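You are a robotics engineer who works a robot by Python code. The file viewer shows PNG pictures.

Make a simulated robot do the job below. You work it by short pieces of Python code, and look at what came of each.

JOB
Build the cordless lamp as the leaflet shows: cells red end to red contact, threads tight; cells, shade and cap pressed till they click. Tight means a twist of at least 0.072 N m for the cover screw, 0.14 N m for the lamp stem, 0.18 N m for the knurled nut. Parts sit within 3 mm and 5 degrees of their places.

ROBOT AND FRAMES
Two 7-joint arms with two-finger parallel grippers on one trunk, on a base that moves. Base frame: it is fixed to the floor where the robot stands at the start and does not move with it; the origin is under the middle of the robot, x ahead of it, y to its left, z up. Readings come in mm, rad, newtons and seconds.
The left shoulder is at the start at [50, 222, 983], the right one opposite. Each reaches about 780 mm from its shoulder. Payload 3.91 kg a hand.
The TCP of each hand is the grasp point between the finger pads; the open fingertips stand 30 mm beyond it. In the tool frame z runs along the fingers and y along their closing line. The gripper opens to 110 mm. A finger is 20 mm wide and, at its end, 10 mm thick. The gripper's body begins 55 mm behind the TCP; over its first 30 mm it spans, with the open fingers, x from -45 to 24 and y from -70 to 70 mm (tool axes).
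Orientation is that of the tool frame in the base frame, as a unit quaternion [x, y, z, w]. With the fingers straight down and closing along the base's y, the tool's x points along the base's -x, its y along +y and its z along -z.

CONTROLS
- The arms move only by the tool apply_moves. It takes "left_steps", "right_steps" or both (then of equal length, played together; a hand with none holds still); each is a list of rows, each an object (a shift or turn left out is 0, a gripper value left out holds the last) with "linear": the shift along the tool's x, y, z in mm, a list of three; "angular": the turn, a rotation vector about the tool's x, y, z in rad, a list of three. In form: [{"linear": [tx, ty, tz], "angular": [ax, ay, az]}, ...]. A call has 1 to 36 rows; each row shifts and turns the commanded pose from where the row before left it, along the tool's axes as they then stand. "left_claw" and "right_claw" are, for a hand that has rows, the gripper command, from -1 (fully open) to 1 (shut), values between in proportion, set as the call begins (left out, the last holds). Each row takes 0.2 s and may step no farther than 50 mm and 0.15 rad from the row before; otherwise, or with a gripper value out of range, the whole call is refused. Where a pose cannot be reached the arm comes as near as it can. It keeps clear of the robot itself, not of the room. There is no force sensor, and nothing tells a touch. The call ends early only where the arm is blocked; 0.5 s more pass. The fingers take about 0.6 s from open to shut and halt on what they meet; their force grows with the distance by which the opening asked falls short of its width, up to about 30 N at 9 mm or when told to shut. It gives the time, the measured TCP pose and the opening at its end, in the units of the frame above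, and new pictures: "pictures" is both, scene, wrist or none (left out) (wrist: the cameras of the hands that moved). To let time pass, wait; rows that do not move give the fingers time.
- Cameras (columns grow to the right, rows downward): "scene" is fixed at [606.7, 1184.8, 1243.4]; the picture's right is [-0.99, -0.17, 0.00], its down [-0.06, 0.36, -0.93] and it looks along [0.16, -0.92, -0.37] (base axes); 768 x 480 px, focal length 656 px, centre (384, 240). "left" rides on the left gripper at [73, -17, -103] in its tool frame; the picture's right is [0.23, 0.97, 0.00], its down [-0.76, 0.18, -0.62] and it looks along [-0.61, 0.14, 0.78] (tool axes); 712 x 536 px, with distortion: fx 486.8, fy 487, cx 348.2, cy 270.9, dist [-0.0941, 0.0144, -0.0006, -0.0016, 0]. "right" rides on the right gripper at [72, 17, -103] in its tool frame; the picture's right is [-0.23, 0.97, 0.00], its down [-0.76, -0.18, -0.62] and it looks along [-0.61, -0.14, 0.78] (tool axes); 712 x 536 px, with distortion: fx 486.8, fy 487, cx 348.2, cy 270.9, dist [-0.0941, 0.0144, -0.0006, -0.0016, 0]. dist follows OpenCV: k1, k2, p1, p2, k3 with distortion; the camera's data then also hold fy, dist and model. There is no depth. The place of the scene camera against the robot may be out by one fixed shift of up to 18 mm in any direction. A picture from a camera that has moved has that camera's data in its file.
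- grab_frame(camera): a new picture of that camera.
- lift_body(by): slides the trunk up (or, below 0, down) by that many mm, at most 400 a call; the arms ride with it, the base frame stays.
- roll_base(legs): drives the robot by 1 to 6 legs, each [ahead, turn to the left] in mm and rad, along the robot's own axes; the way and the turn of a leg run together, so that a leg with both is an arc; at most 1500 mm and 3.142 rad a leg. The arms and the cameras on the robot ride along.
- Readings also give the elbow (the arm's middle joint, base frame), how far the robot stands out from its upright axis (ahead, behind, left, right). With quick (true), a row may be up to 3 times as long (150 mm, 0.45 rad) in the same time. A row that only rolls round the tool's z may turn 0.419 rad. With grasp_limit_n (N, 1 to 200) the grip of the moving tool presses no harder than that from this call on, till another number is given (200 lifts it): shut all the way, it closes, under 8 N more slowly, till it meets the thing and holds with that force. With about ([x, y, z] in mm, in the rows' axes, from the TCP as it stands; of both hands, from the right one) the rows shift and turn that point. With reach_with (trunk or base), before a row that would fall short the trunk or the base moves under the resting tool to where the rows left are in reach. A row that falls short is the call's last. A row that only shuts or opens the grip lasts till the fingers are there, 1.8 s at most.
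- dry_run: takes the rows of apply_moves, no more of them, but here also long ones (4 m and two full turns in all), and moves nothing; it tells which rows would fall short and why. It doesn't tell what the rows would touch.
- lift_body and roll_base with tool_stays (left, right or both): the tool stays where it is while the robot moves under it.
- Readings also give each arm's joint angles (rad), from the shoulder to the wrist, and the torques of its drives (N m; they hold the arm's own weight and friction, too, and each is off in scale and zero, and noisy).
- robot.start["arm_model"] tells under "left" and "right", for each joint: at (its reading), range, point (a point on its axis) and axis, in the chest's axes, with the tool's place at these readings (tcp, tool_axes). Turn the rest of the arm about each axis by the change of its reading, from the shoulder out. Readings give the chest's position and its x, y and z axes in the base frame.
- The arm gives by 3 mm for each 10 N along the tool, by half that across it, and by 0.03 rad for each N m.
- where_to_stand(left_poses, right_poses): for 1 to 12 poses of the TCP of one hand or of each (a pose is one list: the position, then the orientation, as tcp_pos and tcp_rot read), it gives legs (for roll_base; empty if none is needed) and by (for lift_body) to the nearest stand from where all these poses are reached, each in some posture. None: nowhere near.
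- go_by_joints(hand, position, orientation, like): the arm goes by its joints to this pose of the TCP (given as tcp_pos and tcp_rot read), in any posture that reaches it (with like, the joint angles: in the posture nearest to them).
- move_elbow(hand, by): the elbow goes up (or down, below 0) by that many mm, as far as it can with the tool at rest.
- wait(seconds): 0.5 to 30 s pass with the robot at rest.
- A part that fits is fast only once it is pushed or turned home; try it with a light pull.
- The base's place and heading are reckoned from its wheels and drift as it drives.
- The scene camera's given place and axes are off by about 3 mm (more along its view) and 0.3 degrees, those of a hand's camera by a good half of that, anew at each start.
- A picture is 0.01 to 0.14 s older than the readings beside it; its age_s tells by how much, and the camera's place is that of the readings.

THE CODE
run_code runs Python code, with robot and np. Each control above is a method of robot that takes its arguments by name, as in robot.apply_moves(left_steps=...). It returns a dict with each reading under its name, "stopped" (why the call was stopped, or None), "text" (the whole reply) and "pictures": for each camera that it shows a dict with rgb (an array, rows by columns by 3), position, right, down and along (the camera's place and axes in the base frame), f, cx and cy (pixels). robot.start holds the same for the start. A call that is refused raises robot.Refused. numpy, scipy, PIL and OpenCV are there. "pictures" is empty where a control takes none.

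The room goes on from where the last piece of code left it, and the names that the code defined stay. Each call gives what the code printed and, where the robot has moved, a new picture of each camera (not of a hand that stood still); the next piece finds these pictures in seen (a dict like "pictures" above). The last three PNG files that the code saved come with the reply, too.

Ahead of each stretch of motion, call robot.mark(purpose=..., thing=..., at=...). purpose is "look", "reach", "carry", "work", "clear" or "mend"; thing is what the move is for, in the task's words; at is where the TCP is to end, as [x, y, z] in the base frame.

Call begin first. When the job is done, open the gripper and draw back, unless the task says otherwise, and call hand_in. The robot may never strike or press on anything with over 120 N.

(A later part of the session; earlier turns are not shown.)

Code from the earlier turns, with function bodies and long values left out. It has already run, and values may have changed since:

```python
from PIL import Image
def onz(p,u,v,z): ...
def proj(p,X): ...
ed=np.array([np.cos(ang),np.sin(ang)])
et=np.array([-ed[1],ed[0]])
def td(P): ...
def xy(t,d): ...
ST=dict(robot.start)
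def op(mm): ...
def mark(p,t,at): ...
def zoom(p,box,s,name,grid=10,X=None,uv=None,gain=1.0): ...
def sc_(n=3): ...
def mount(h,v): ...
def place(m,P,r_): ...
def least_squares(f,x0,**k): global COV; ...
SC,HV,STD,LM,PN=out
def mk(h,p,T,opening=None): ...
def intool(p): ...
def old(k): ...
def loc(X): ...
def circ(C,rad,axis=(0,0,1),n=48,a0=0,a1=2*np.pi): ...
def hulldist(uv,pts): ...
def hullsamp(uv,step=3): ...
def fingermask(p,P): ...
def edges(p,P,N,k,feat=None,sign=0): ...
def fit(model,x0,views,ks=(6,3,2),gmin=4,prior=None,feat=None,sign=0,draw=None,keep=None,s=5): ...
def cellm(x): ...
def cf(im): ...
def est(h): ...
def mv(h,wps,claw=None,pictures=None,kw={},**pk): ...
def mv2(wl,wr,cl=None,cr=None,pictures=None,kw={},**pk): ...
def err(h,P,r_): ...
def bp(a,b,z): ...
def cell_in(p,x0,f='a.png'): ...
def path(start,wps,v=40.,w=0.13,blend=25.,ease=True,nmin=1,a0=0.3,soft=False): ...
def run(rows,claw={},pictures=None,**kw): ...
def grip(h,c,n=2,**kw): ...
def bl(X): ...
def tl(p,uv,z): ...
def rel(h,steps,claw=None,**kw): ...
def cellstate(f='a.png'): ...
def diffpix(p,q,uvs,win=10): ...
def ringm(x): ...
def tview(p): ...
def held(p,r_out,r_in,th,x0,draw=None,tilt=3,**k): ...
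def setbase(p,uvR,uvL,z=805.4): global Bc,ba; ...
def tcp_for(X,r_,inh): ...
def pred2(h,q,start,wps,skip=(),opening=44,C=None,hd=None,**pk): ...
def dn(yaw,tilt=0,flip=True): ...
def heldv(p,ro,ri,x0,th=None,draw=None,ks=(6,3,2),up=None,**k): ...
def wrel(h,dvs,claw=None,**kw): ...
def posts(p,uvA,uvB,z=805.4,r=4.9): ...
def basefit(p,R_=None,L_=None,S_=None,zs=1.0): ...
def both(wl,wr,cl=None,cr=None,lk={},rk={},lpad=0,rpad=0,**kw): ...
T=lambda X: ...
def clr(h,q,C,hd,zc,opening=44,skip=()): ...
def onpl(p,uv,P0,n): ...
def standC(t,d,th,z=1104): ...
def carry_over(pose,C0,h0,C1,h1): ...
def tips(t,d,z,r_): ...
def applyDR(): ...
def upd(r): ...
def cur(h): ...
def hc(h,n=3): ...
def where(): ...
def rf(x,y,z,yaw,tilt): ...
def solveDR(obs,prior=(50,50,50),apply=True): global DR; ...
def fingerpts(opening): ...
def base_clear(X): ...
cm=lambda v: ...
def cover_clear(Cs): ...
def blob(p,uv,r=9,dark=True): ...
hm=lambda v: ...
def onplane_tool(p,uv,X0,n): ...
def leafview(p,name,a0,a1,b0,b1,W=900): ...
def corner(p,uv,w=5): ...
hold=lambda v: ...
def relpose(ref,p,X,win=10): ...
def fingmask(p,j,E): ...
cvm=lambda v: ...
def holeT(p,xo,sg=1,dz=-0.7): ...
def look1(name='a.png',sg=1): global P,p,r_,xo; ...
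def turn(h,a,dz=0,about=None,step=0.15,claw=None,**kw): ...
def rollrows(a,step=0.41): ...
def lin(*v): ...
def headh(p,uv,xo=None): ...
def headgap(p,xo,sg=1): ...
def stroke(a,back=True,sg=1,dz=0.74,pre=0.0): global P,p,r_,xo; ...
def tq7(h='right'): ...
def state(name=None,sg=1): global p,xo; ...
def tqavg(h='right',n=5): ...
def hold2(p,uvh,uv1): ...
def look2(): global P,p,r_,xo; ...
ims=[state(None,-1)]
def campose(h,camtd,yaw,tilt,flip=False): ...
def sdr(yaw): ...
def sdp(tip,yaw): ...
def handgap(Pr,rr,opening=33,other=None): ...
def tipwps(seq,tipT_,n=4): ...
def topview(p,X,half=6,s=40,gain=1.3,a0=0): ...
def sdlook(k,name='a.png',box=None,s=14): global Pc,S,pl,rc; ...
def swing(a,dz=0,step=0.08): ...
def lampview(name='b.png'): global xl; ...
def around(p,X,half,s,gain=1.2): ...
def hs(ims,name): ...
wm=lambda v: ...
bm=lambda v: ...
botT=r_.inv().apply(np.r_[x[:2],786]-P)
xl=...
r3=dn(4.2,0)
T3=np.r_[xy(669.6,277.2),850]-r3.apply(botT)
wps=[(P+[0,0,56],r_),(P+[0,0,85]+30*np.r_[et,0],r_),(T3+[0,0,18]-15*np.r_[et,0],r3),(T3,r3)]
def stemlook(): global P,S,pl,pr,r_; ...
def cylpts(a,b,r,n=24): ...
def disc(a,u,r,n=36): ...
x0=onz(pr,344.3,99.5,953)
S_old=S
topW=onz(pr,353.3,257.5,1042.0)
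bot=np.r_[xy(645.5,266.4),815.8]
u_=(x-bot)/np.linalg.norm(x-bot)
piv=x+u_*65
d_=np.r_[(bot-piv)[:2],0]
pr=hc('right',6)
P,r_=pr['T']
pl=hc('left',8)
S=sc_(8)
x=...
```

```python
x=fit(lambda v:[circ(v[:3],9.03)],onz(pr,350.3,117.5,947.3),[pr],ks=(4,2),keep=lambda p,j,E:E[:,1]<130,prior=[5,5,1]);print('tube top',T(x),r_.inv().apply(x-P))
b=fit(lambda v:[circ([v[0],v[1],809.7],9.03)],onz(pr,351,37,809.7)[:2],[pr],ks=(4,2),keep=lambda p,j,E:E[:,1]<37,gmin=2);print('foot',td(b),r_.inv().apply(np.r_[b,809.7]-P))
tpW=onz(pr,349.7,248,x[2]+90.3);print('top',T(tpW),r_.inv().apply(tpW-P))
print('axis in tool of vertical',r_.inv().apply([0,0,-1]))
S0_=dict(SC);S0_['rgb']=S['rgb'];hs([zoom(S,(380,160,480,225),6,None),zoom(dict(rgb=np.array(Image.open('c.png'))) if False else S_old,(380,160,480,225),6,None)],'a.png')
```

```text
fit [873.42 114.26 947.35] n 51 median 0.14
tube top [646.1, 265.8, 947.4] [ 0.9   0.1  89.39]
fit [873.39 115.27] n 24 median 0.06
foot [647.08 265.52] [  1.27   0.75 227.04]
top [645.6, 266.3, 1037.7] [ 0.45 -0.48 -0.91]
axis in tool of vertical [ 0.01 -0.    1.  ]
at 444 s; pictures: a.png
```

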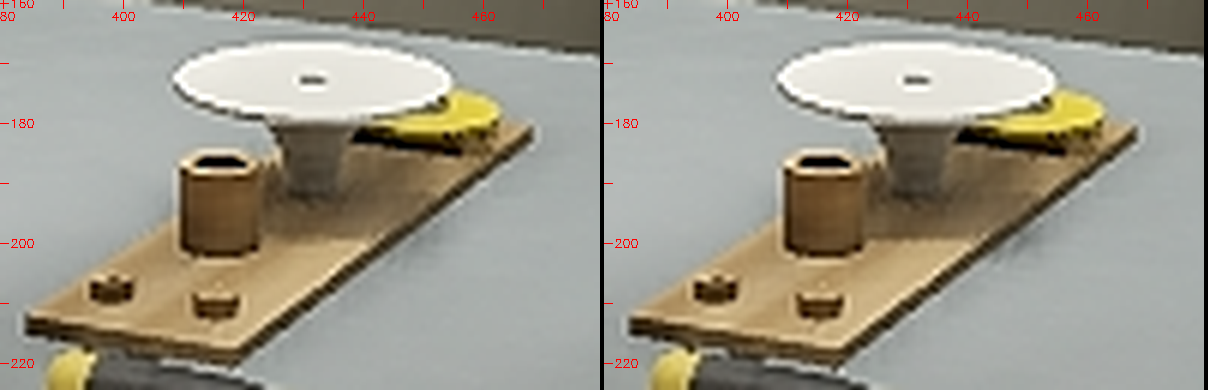

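```python
rV=dn(4.2,0);G=np.r_[b*0.7+x[:2]*0.3,947.3+51.5]
mark('mend','lamp stem',G)
grip('right',op(19),n=2)
mv('right',[(G,rV)],v=20)
def stemfit(z0=947.3,zb=809.7,name='a.png'):
    global pr,P,r_,x
    pr=hc('right',6);P,r_=pr['T'];X0=np.r_[P[:2],z0];v0=proj(pr,X0)[0][1]
    x=fit(lambda v:[circ(v[:3],9.03)],X0,[pr],ks=(8,4,2),keep=lambda p,j,E:(E[:,1]<v0+10)&fingmask(p,j,E),prior=[5,5,0.3]);print('tube top',T(x),r_.inv().apply(x-P),'vertical in tool',r_.inv().apply([0,0,-1000]))
    zoom(pr,(290,0,410,330),3,name,gain=1.5,X=np.vstack([circ(x,9.03,n=16),circ(np.r_[x[:2],zb],9.03,n=12),circ(x+[0,0,70.5],5,n=12)]))
stemfit()
```

```text
opening 18.7
fit [873.91 115.57 947.3 ] n 41 median 0.18
tube top [647.5, 265.9, 947.3] [-0.85  1.51 51.84] vertical in tool [  0.88   4.33 999.99]
at 446 s; pictures: scene, right, a.png
```

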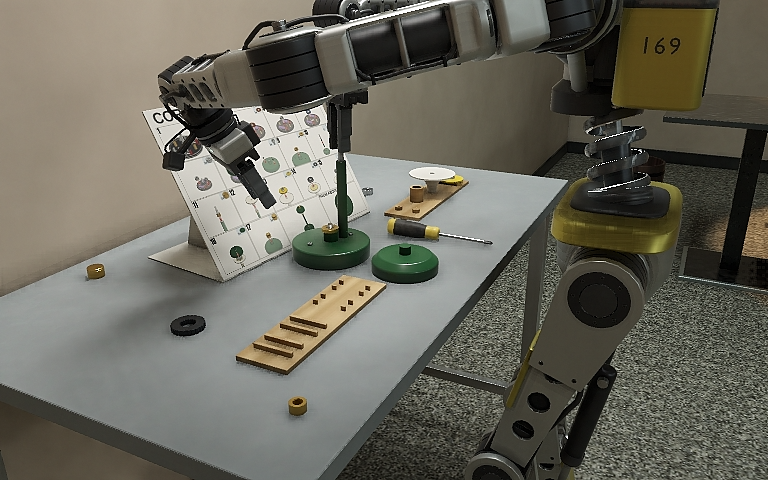

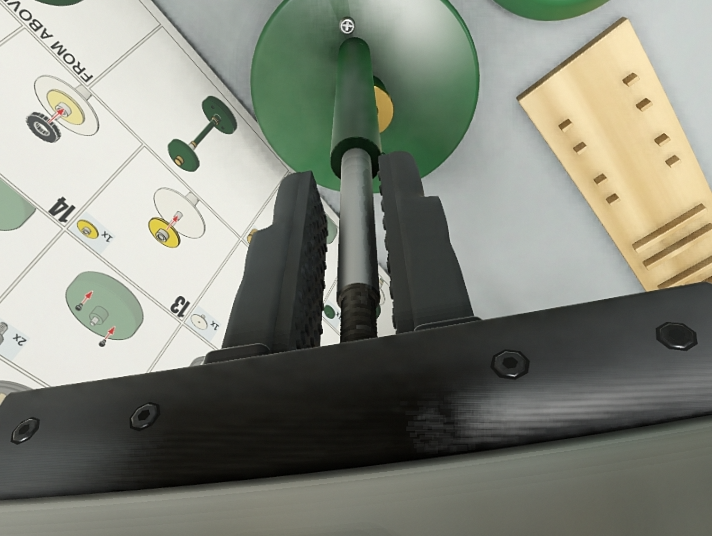

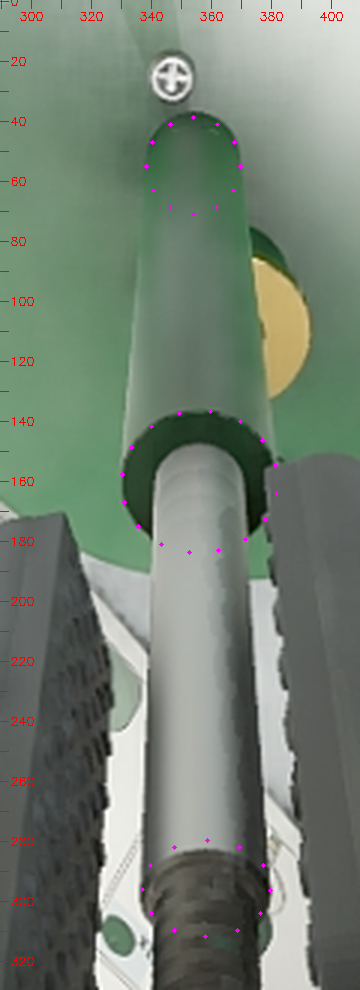

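```python
rel('right',[[-1.1,1.6,0]])
grip('right',1,n=2);stemfit()
```

```text
opening 9.7
fit [874.17 115.63 947.3 ] n 38 median 0.13
tube top [647.7, 266.2, 947.3] [ 0.69 -0.22 51.24] vertical in tool [  3.19   1.78 999.99]
at 447 s; pictures: scene, right, a.png
```

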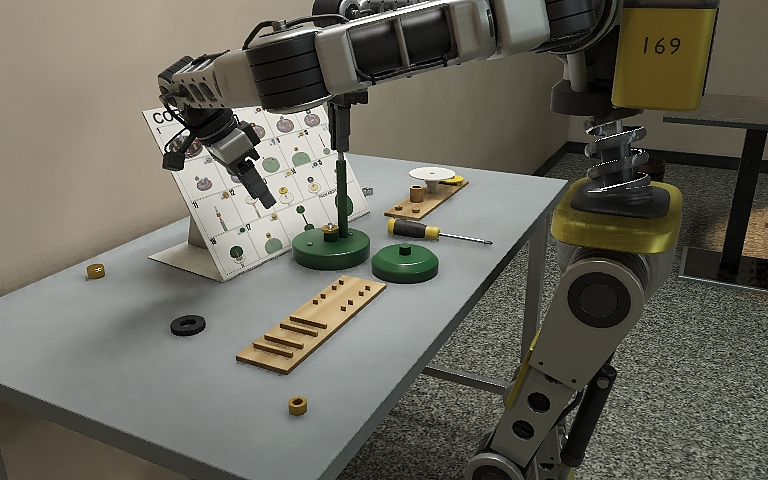

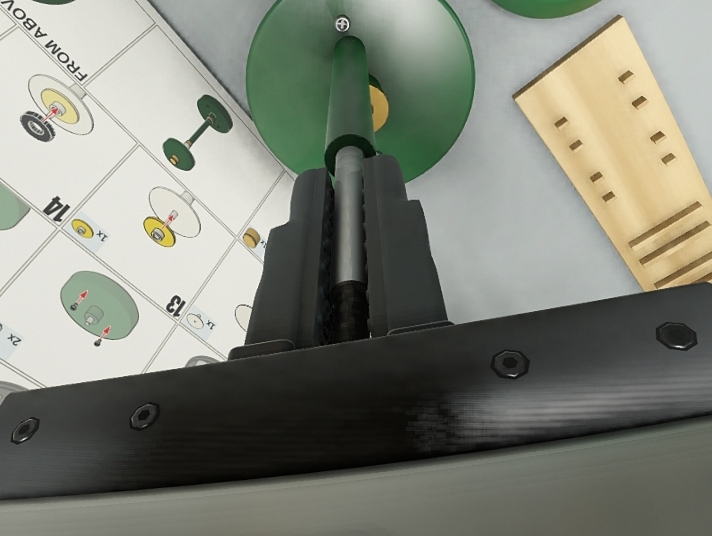

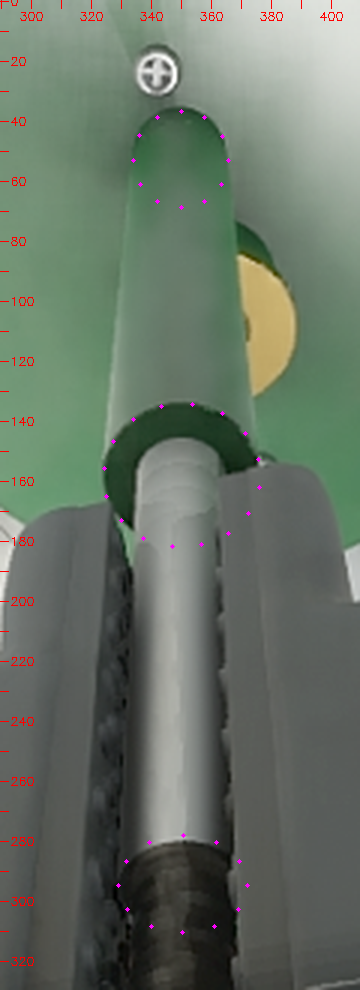

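```python
botT=r_.inv().apply(np.r_[x[:2],809.7]-P);print(botT)
xo=fit(cvm,np.r_[xl,810.1],[pr],ks=(8,4,2),keep=lambda p,j,E:fingmask(p,j,E)&(E[:,1]>8));print(td(xo),xo[2])
away=np.r_[x[:2]-xo[:2],0];away/=np.linalg.norm(away)
T3=np.r_[xo[:2],845]-r_.apply(botT)
mark('carry','lamp stem',T3)
mv('right',[(P+away*1.5+[0,0,8],r_),(P+away*1.5+[0,0,40],r_),(T3+[0,0,3],r_),(T3,r_)],v=15,blend=5,soft=True)
stemlook();S=sc_(8);zoom(S,(305,180,355,250),12,'c.png',gain=1.3)
x=fit(lambda v:[circ(v[:3],9.03)],P+r_.apply([0.7,-0.2,51.2]),[pr],ks=(8,4,2),keep=lambda p,j,E:(E[:,1]<160)&fingmask(p,j,E),prior=[5,5,5]);print(r_.inv().apply(x-P))
```

```text
[  1.13   0.02 188.84]
fit [891.7  132.98 808.88] n 186 median 0.09
[669.49 277.63] 808.8806842675443
[668.9, 277.8, 846.1] 9.7 [1.543, 0.016, -1.496, 1.363, -1.616, 1.637, -2.822] [13.02, 0.09, 5.24, -0.5, -0.01, -0.07, 0.02]
fit [891.6  132.38 983.77] n 39 median 0.13
[ 0.74 -0.25 51.15]
at 449 s; pictures: scene, right, a.png, b.png, c.png
```

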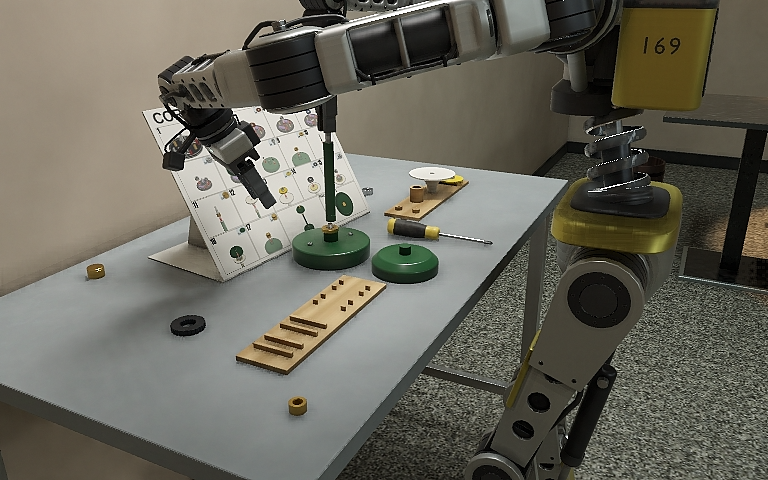

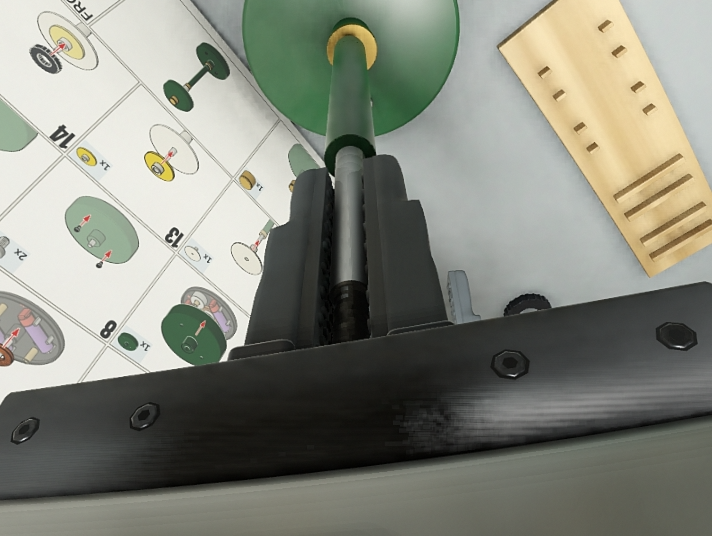

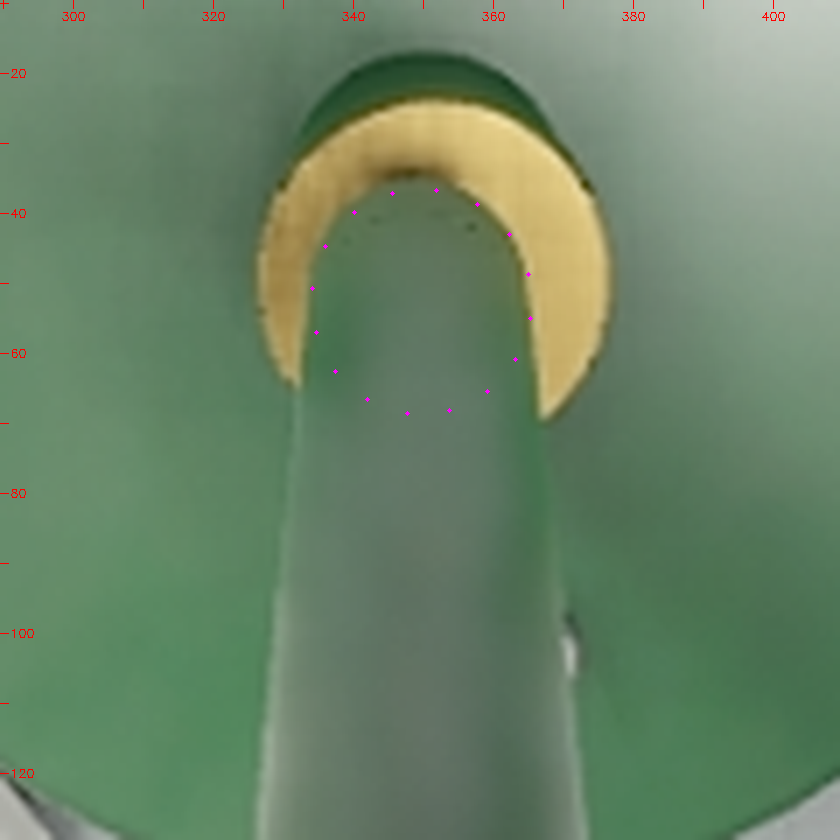

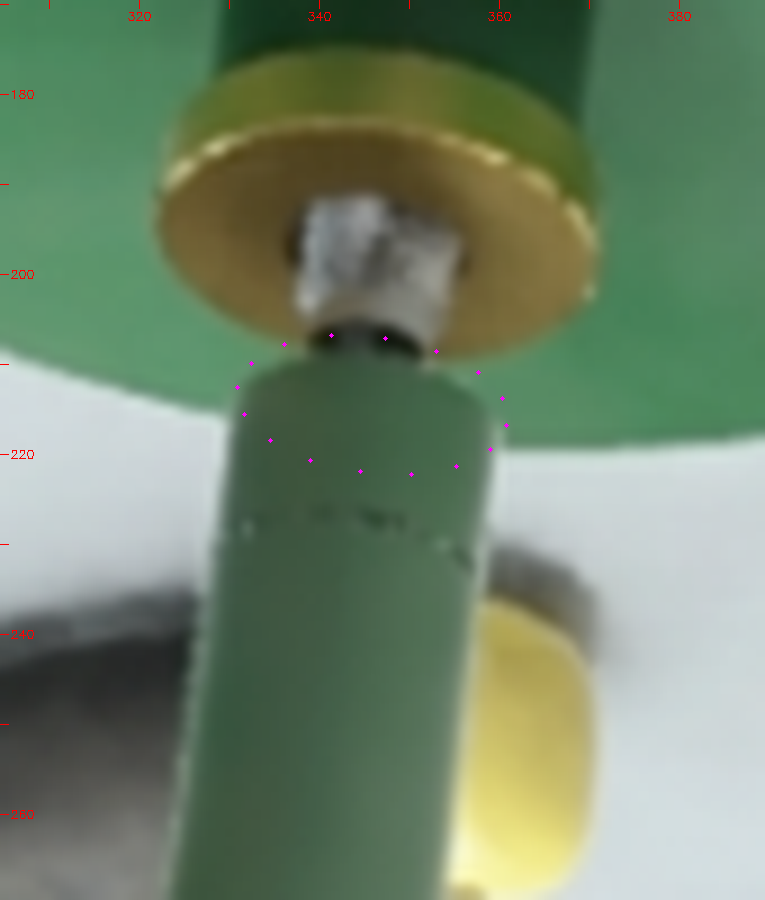

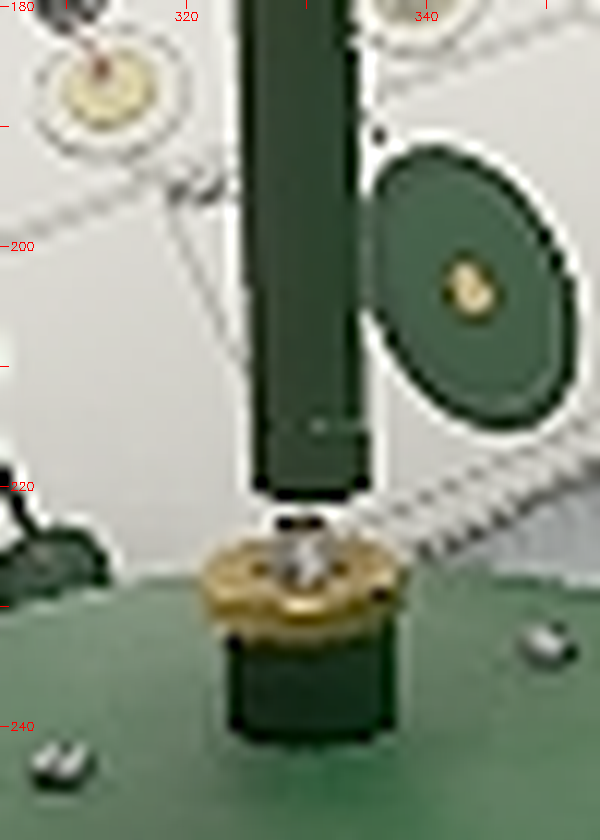

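```python
d_=np.r_[2.1*et+0.3*ed,0]
mark('carry','lamp stem',P+d_-[0,0,7])
wrel('right',[d_*0.7-[0,0,1.2],d_*0.3-[0,0,3.3]])
stemlook();S=sc_(8);zoom(S,(305,180,355,250),12,'c.png',gain=1.3)
```

```text
[671.0, 277.4, 840.0] 9.7 [1.534, 0.009, -1.503, 1.356, -1.623, 1.628, -2.824] [13.77, -0.07, 5.93, -0.41, 0.29, -0.01, -0.07]
at 450 s; pictures: scene, right, a.png, b.png, c.png
```

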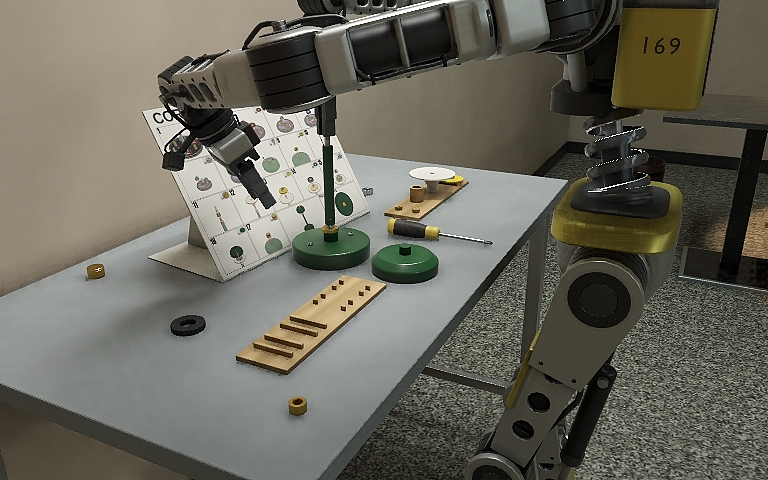

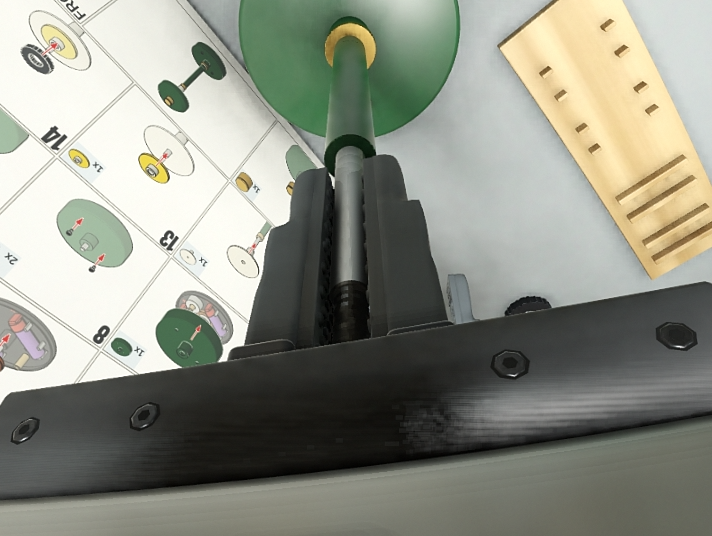

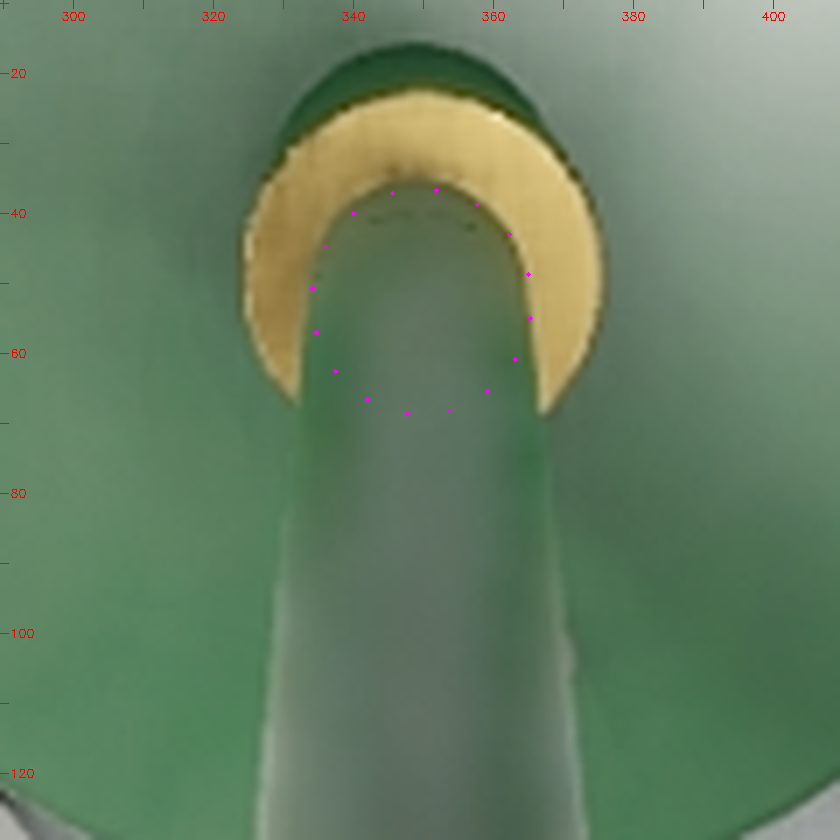

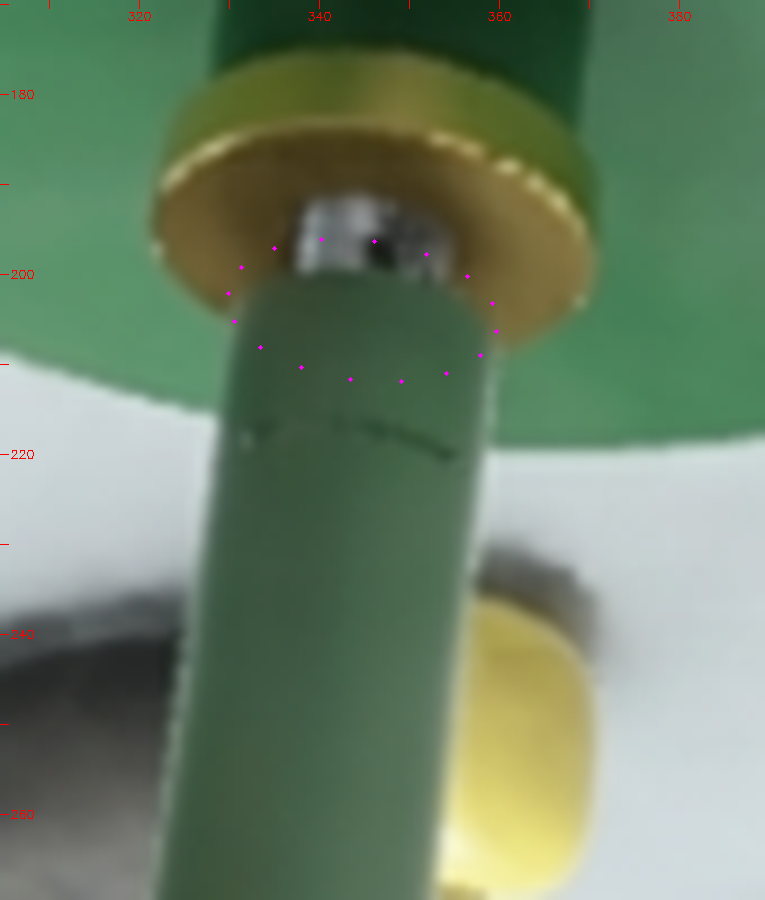

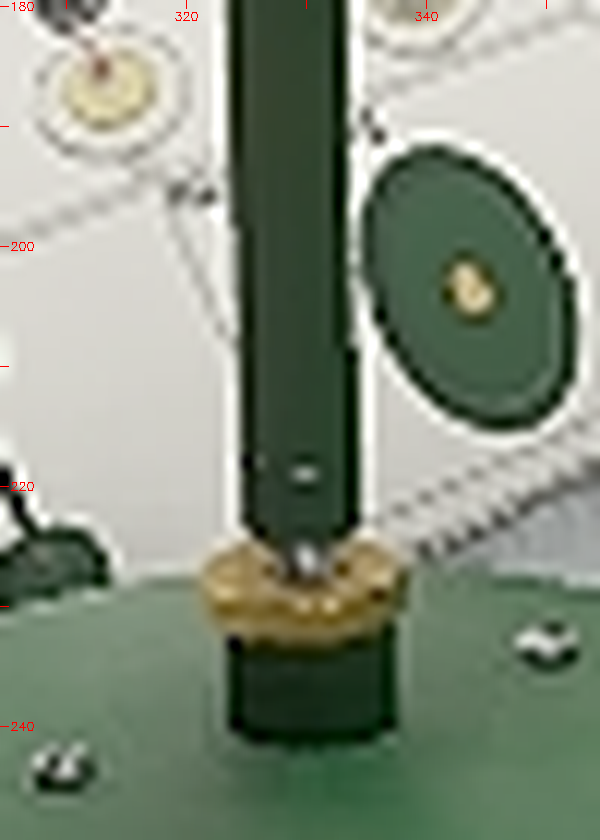

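```python
imB=np.array(Image.open('b.png'))
mark('work','lamp stem',P-[0,0,4])
rel('right',[[0,0,1.8],[0,0,1.5]])
stemlook();hs([imB,np.array(Image.open('b.png'))],'b.png')
```

```text
[671.0, 277.5, 839.9] 9.7 [1.534, 0.007, -1.503, 1.353, -1.623, 1.627, -2.826] [11.04, -0.92, 4.08, -0.99, 0.06, -0.12, -0.08]
at 451 s; pictures: scene, a.png, b.png
```

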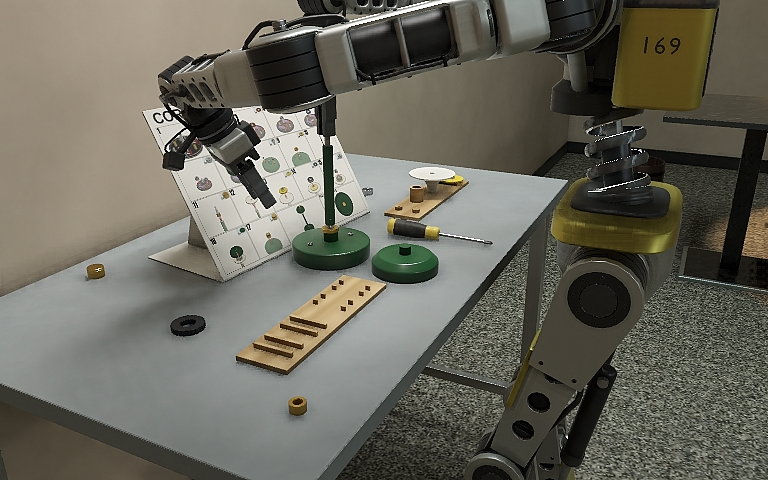

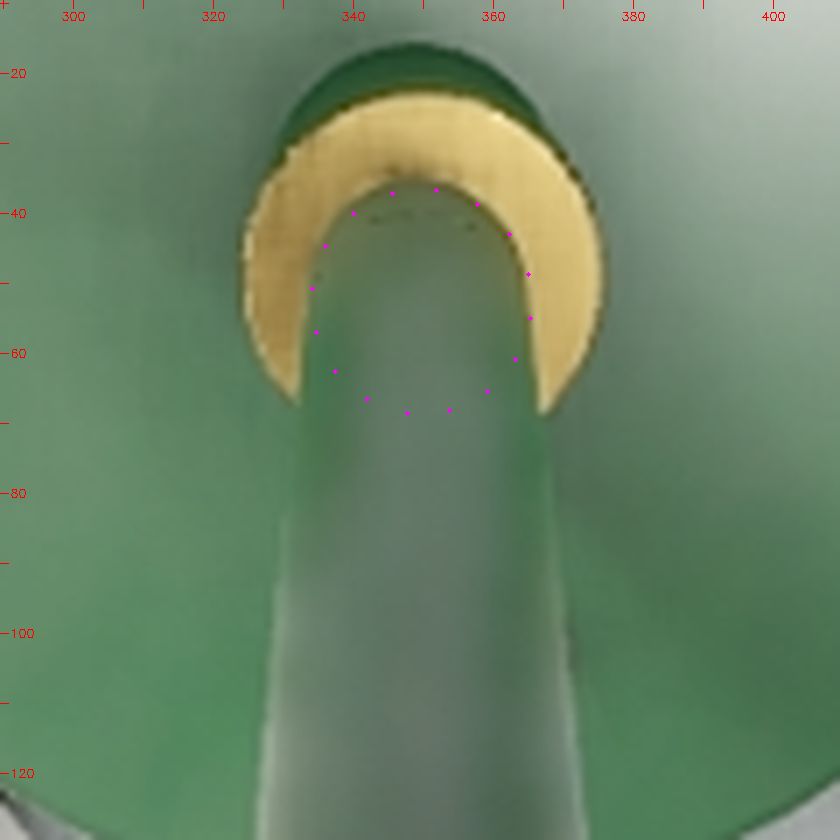

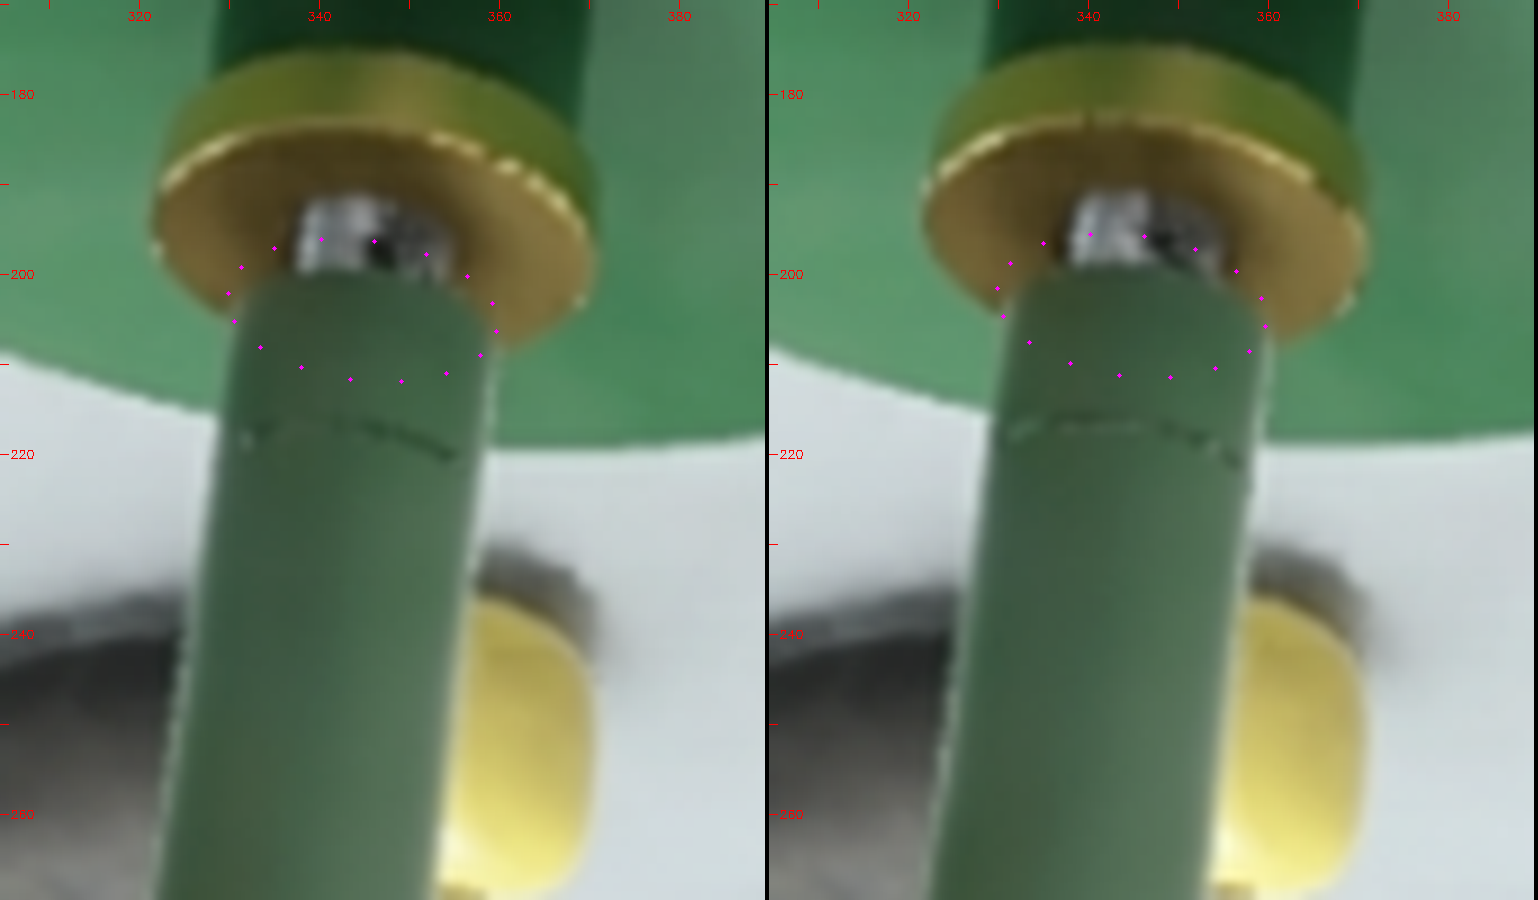

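```python
imB=zoom(pl,(305,170,390,250),8,None,gain=1.2)
run({'right':rollrows(5.68)},{'right':1})
stemlook();hs([imB,zoom(pl,(305,170,390,250),8,None,gain=1.2)],'b.png')
x=fit(lambda v:[circ(v[:3],9.03)],P+r_.apply([0.7,-0.2,51.2]),[pr],ks=(8,4,2),keep=lambda p,j,E:(E[:,1]<160)&fingmask(p,j,E),prior=[5,5,5]);print(r_.inv().apply(x-P))
```

```text
[671.1, 277.3, 838.9] 9.7 [1.388, -0.016, -1.328, 1.351, -1.808, 1.768, 2.84] [13.26, -0.89, 5.58, -0.11, -0.23, -0.04, 0.02]
fit [892.47 135.15 976.94] n 38 median 0.15
[ 0.65 -0.22 50.83]
at 454 s; pictures: scene, right, a.png, b.png
```

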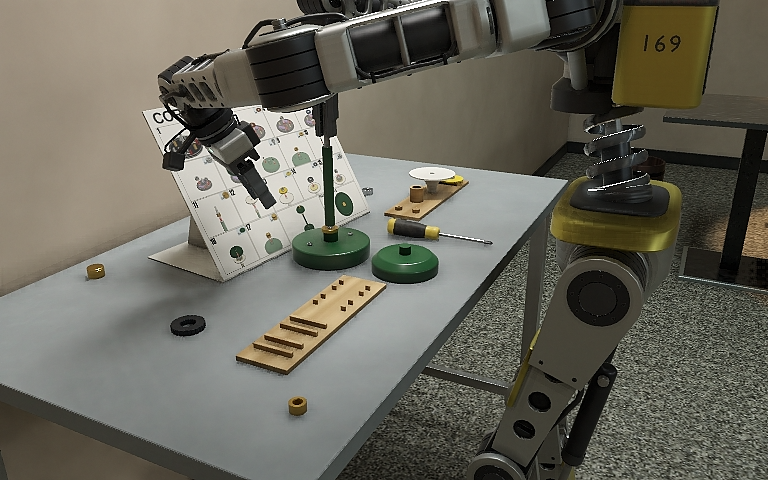

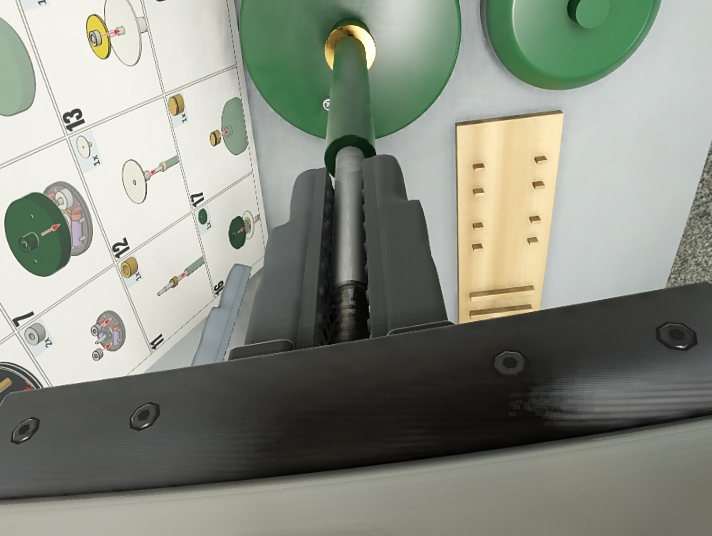

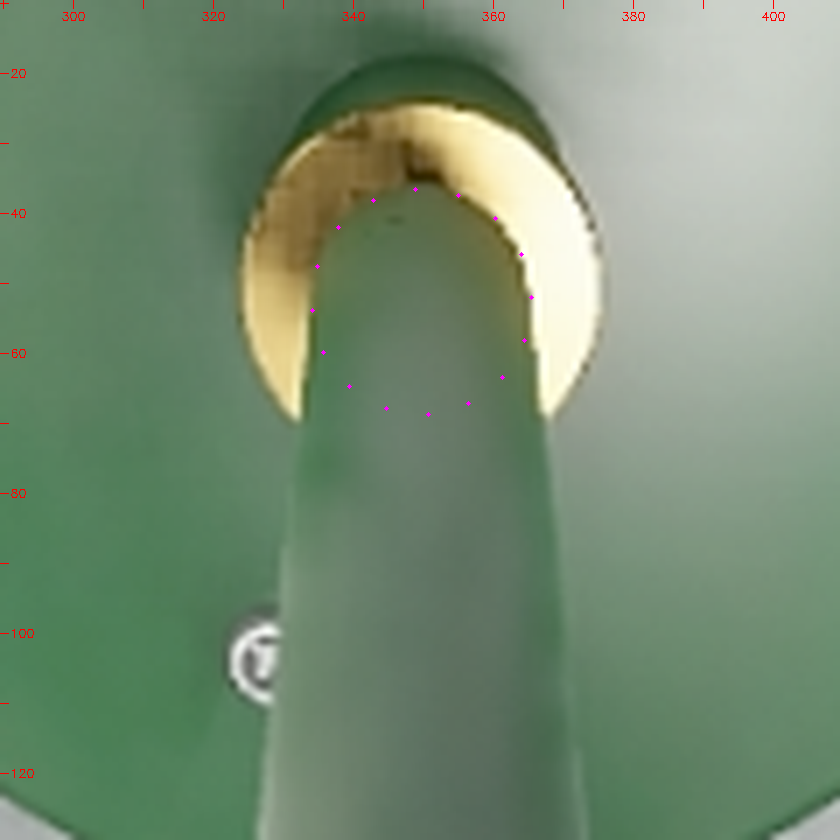

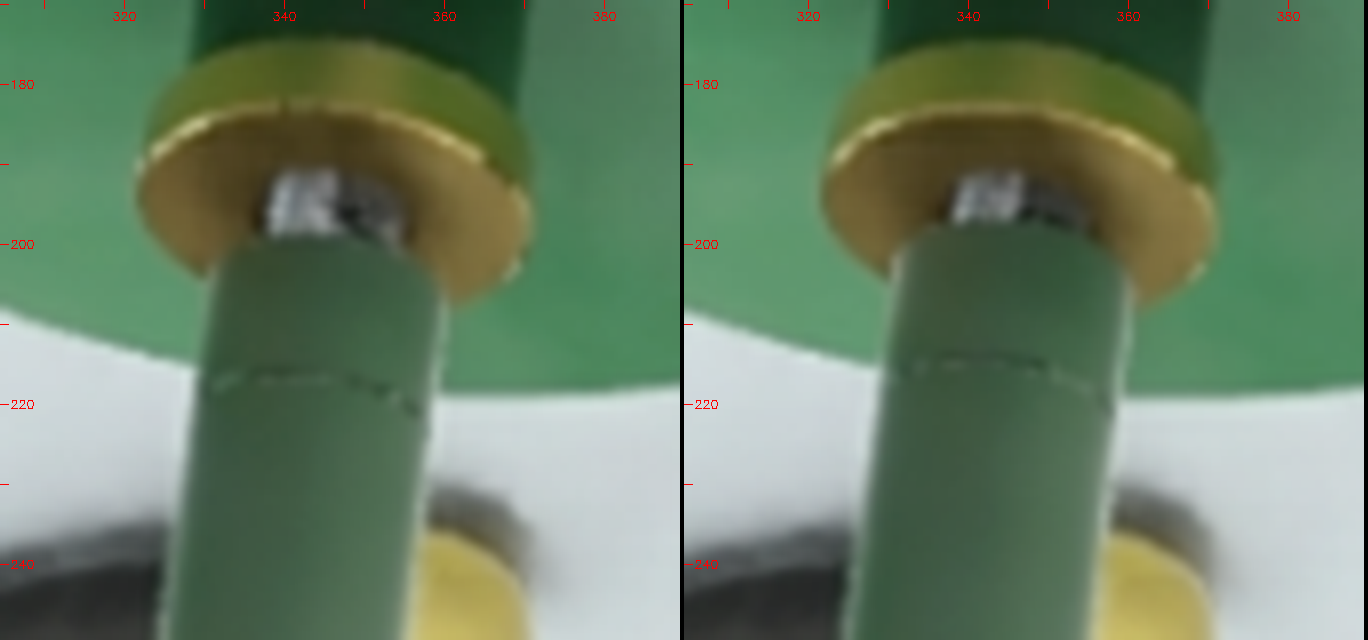

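```python
def windback(w=18,pre=None):
    q7=ST['right_joint angles'][6]
    grip('right',op(w),n=1)
    run({'right':([lin(*pre)] if pre is not None else [])+rollrows(-(q7+2.85)/0.995)},{'right':op(w)})
def stemstate(z0):
    global pr,pl,P,r_,x
    pr=hc('right',5);P,r_=pr['T'];pl=hc('left',6);X0=np.r_[P[:2],z0];v0=proj(pr,X0)[0][1]
    x=fit(lambda v:[circ(v[:3],9.03)],X0,[pr],ks=(8,4,2),keep=lambda p,j,E:(E[:,1]<v0+10)&fingmask(p,j,E),prior=[5,5,0.5]);t=r_.inv().apply(x-P)
    print('tube top',T(x),t,'tilt',r_.inv().apply([0,0,-1000])[:2],'q7',ST['right_joint angles'][6],'tq',tq7(),'open',ST['right_opening']);ims.append(zoom(pl,(315,105,385,225),4,None,gain=1.2));return t
ims=[];zt=976.7
windback();t=stemstate(zt)
```

```text
opening 18.4
fit [892.01 135.12 976.7 ] n 41 median 0.14
tube top [671.6, 277.3, 976.7] [-0.02 -0.12 50.14] tilt [5.09 3.77] q7 -2.862 tq -0.02 open 18.4
at 458 s; pictures: scene, right
```

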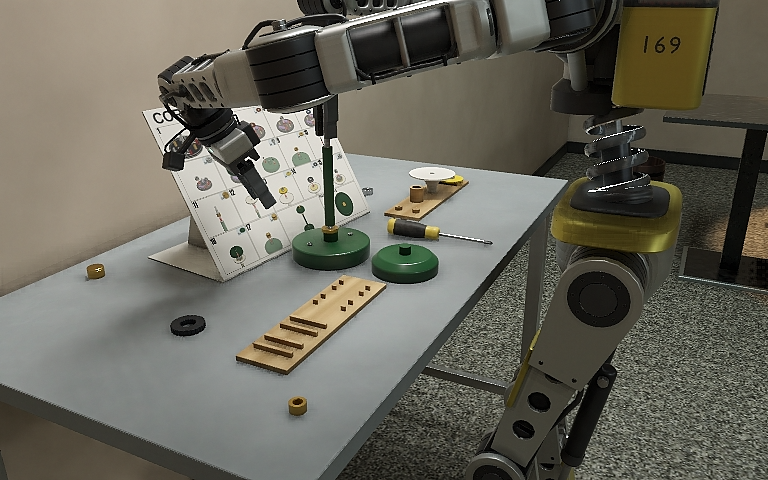

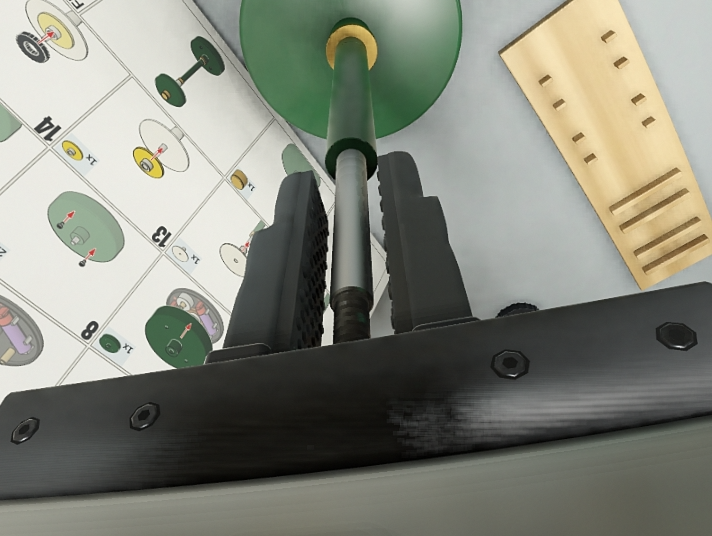

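```python
def stemstroke(a=5.7,dz=1.36,back=True):
    global zt
    grip('right',1,n=2)
    if not 8.5<ST['right_opening']<10.3: raise RuntimeError('bad grip')
    run({'right':[lin(0,0,dz)]+rollrows(a)},{'right':1});zt-=a*0.239;tq=tq7();print(' end q7',ST['right_joint angles'][6],'torque',tq)
    if tq>0.1: stemstate(zt);raise RuntimeError('tight?')
    if back:
        windback();t=stemstate(zt)
        if np.hypot(t[0]-0.3,t[1])>1.6: raise RuntimeError('off centre')
mark('work','lamp stem',P-[0,0,4])
try:
    for i in range(3): stemstroke()
finally: hs(ims,'a.png')
```

```text
opening 9.2
 end q7 2.822 torque 0.02
opening 18.1
fit [892.82 134.25 975.35] n 42 median 0.11
tube top [671.0, 278.3, 975.3] [ 0.27  0.47 50.05] tilt [4.36 0.98] q7 -2.866 tq -0.07 open 18.1
opening 9.3
 end q7 2.817 torque -0.04
opening 18.3
fit [893.3  134.13 973.97] n 38 median 0.09
tube top [671.1, 278.8, 974.0] [ 0.18 -1.68 48.33] tilt [4.18 1.88] q7 -2.857 tq -0.05 open 18.3
Traceback (most recent call last):
  File "code262", line 12, in <module>
    for i in range(3): stemstroke()
                       ~~~~~~~~~~^^
  File "code262", line 9, in stemstroke
    if np.hypot(t[0]-0.3,t[1])>1.6: raise RuntimeError('off centre')
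                                    ^^^^^^^^^^^^^^^^^^^^^^^^^^^^^^^^
RuntimeError: off centre
at 475 s; pictures: scene, right, a.png
```

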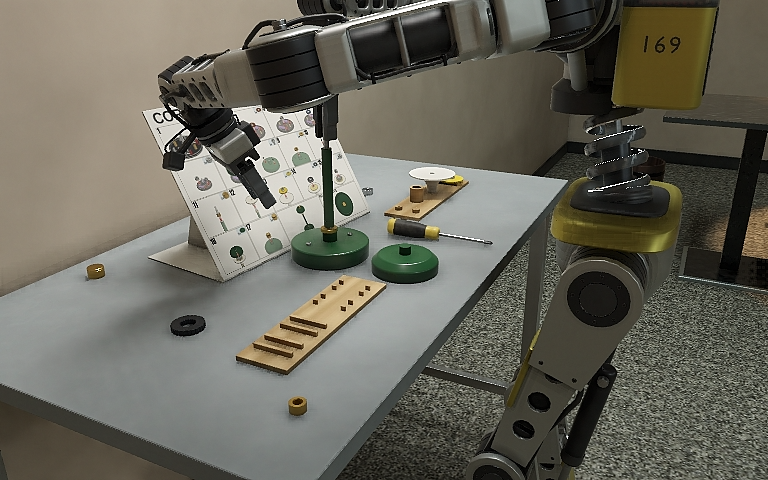

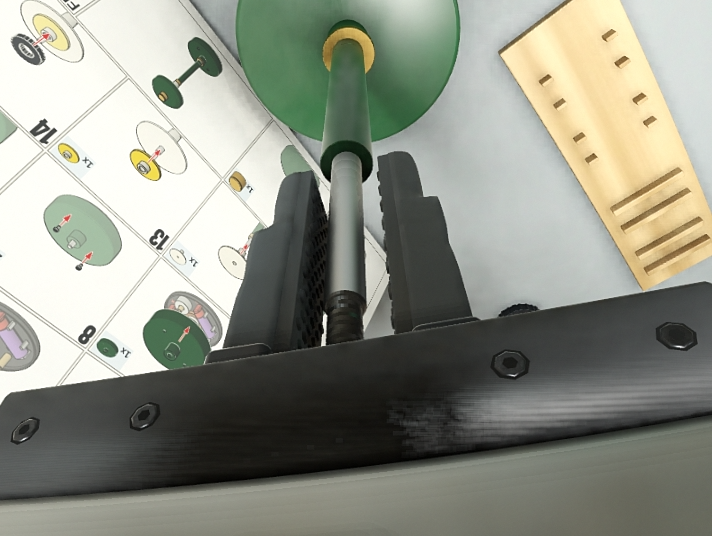

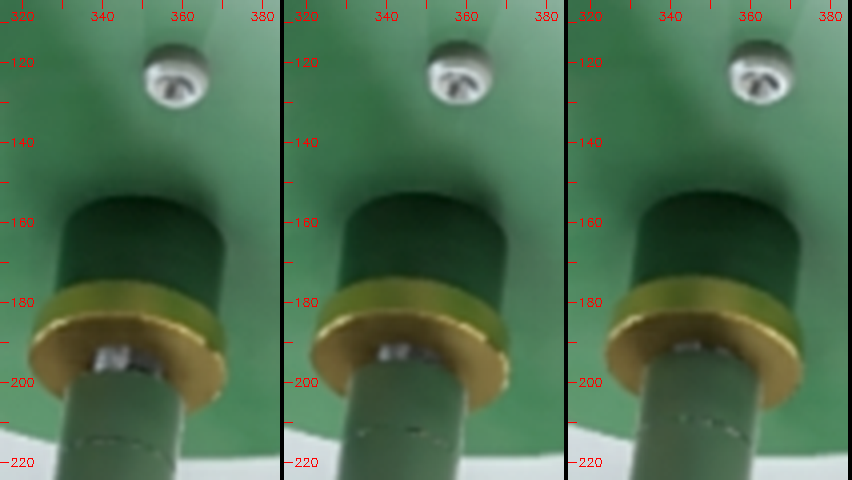

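```python
rel('right',[[0,-1.5,-1.0]],claw=op(18))
try: stemstroke()
finally: hs(ims,'a.png')
```

```text
opening 9.2
 end q7 2.819 torque 0.04
opening 18.3
fit [894.34 133.97 972.61] n 41 median 0.08
tube top [671.2, 279.8, 972.6] [-0.5  -0.19 50.16] tilt [ 1.33 -3.75] q7 -2.862 tq -0.01 open 18.3
at 484 s; pictures: scene, a.png
```

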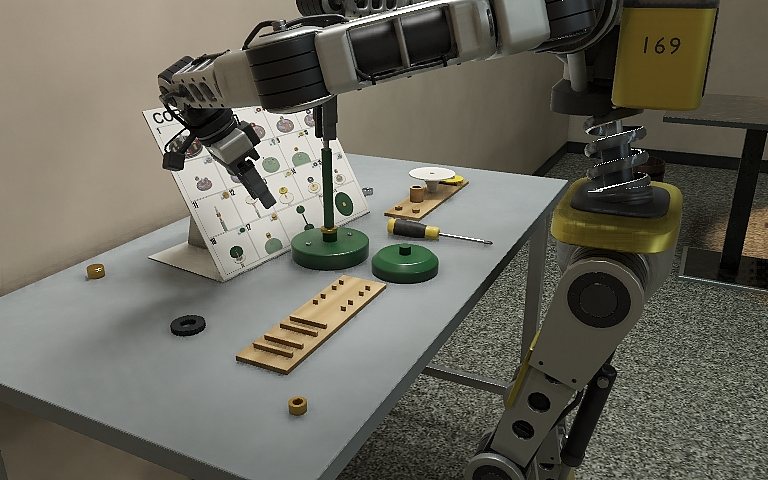

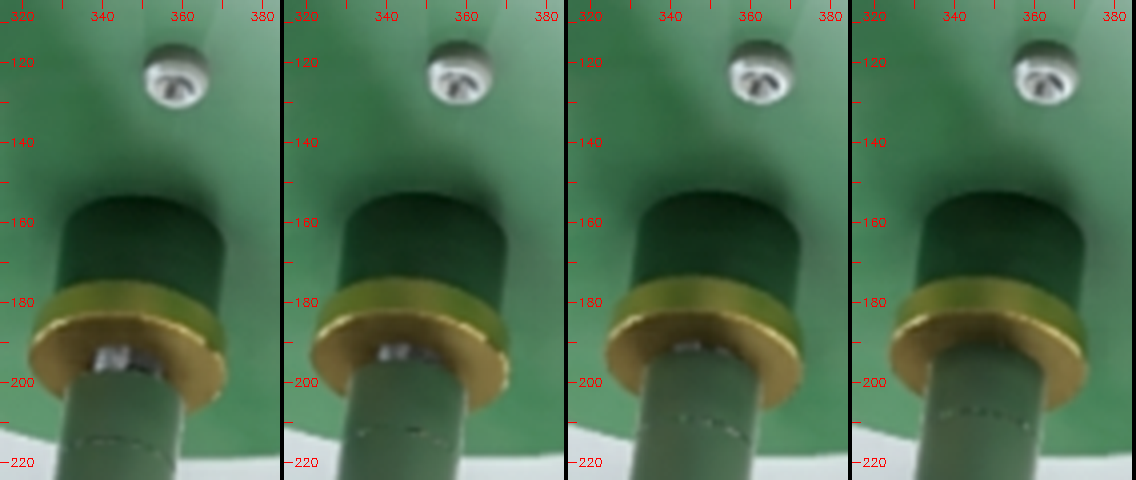

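```python
ims=ims[-1:]
try:
    stemstroke(3.4,back=False);stemstate(zt)
    run({'right':rollrows(2.3)},{'right':1});zt-=0.55;stemstate(zt)
finally: hs(ims,'a.png')
```

```text
opening 9.2
 end q7 0.538 torque 0.0
fit [890.58 133.99 971.8 ] n 28 median 0.12
tube top [670.1, 276.3, 971.8] [-2.44 -0.43 50.66] tilt [-5.02  4.08] q7 0.538 tq 0.0 open 9.2
fit [893.16 135.34 971.25] n 31 median 0.17
tube top [672.2, 278.3, 971.3] [-1.71 -0.38 50.99] tilt [2.4 0.1] q7 2.824 tq 0.08 open 9.2
at 489 s; pictures: scene, right, a.png
```

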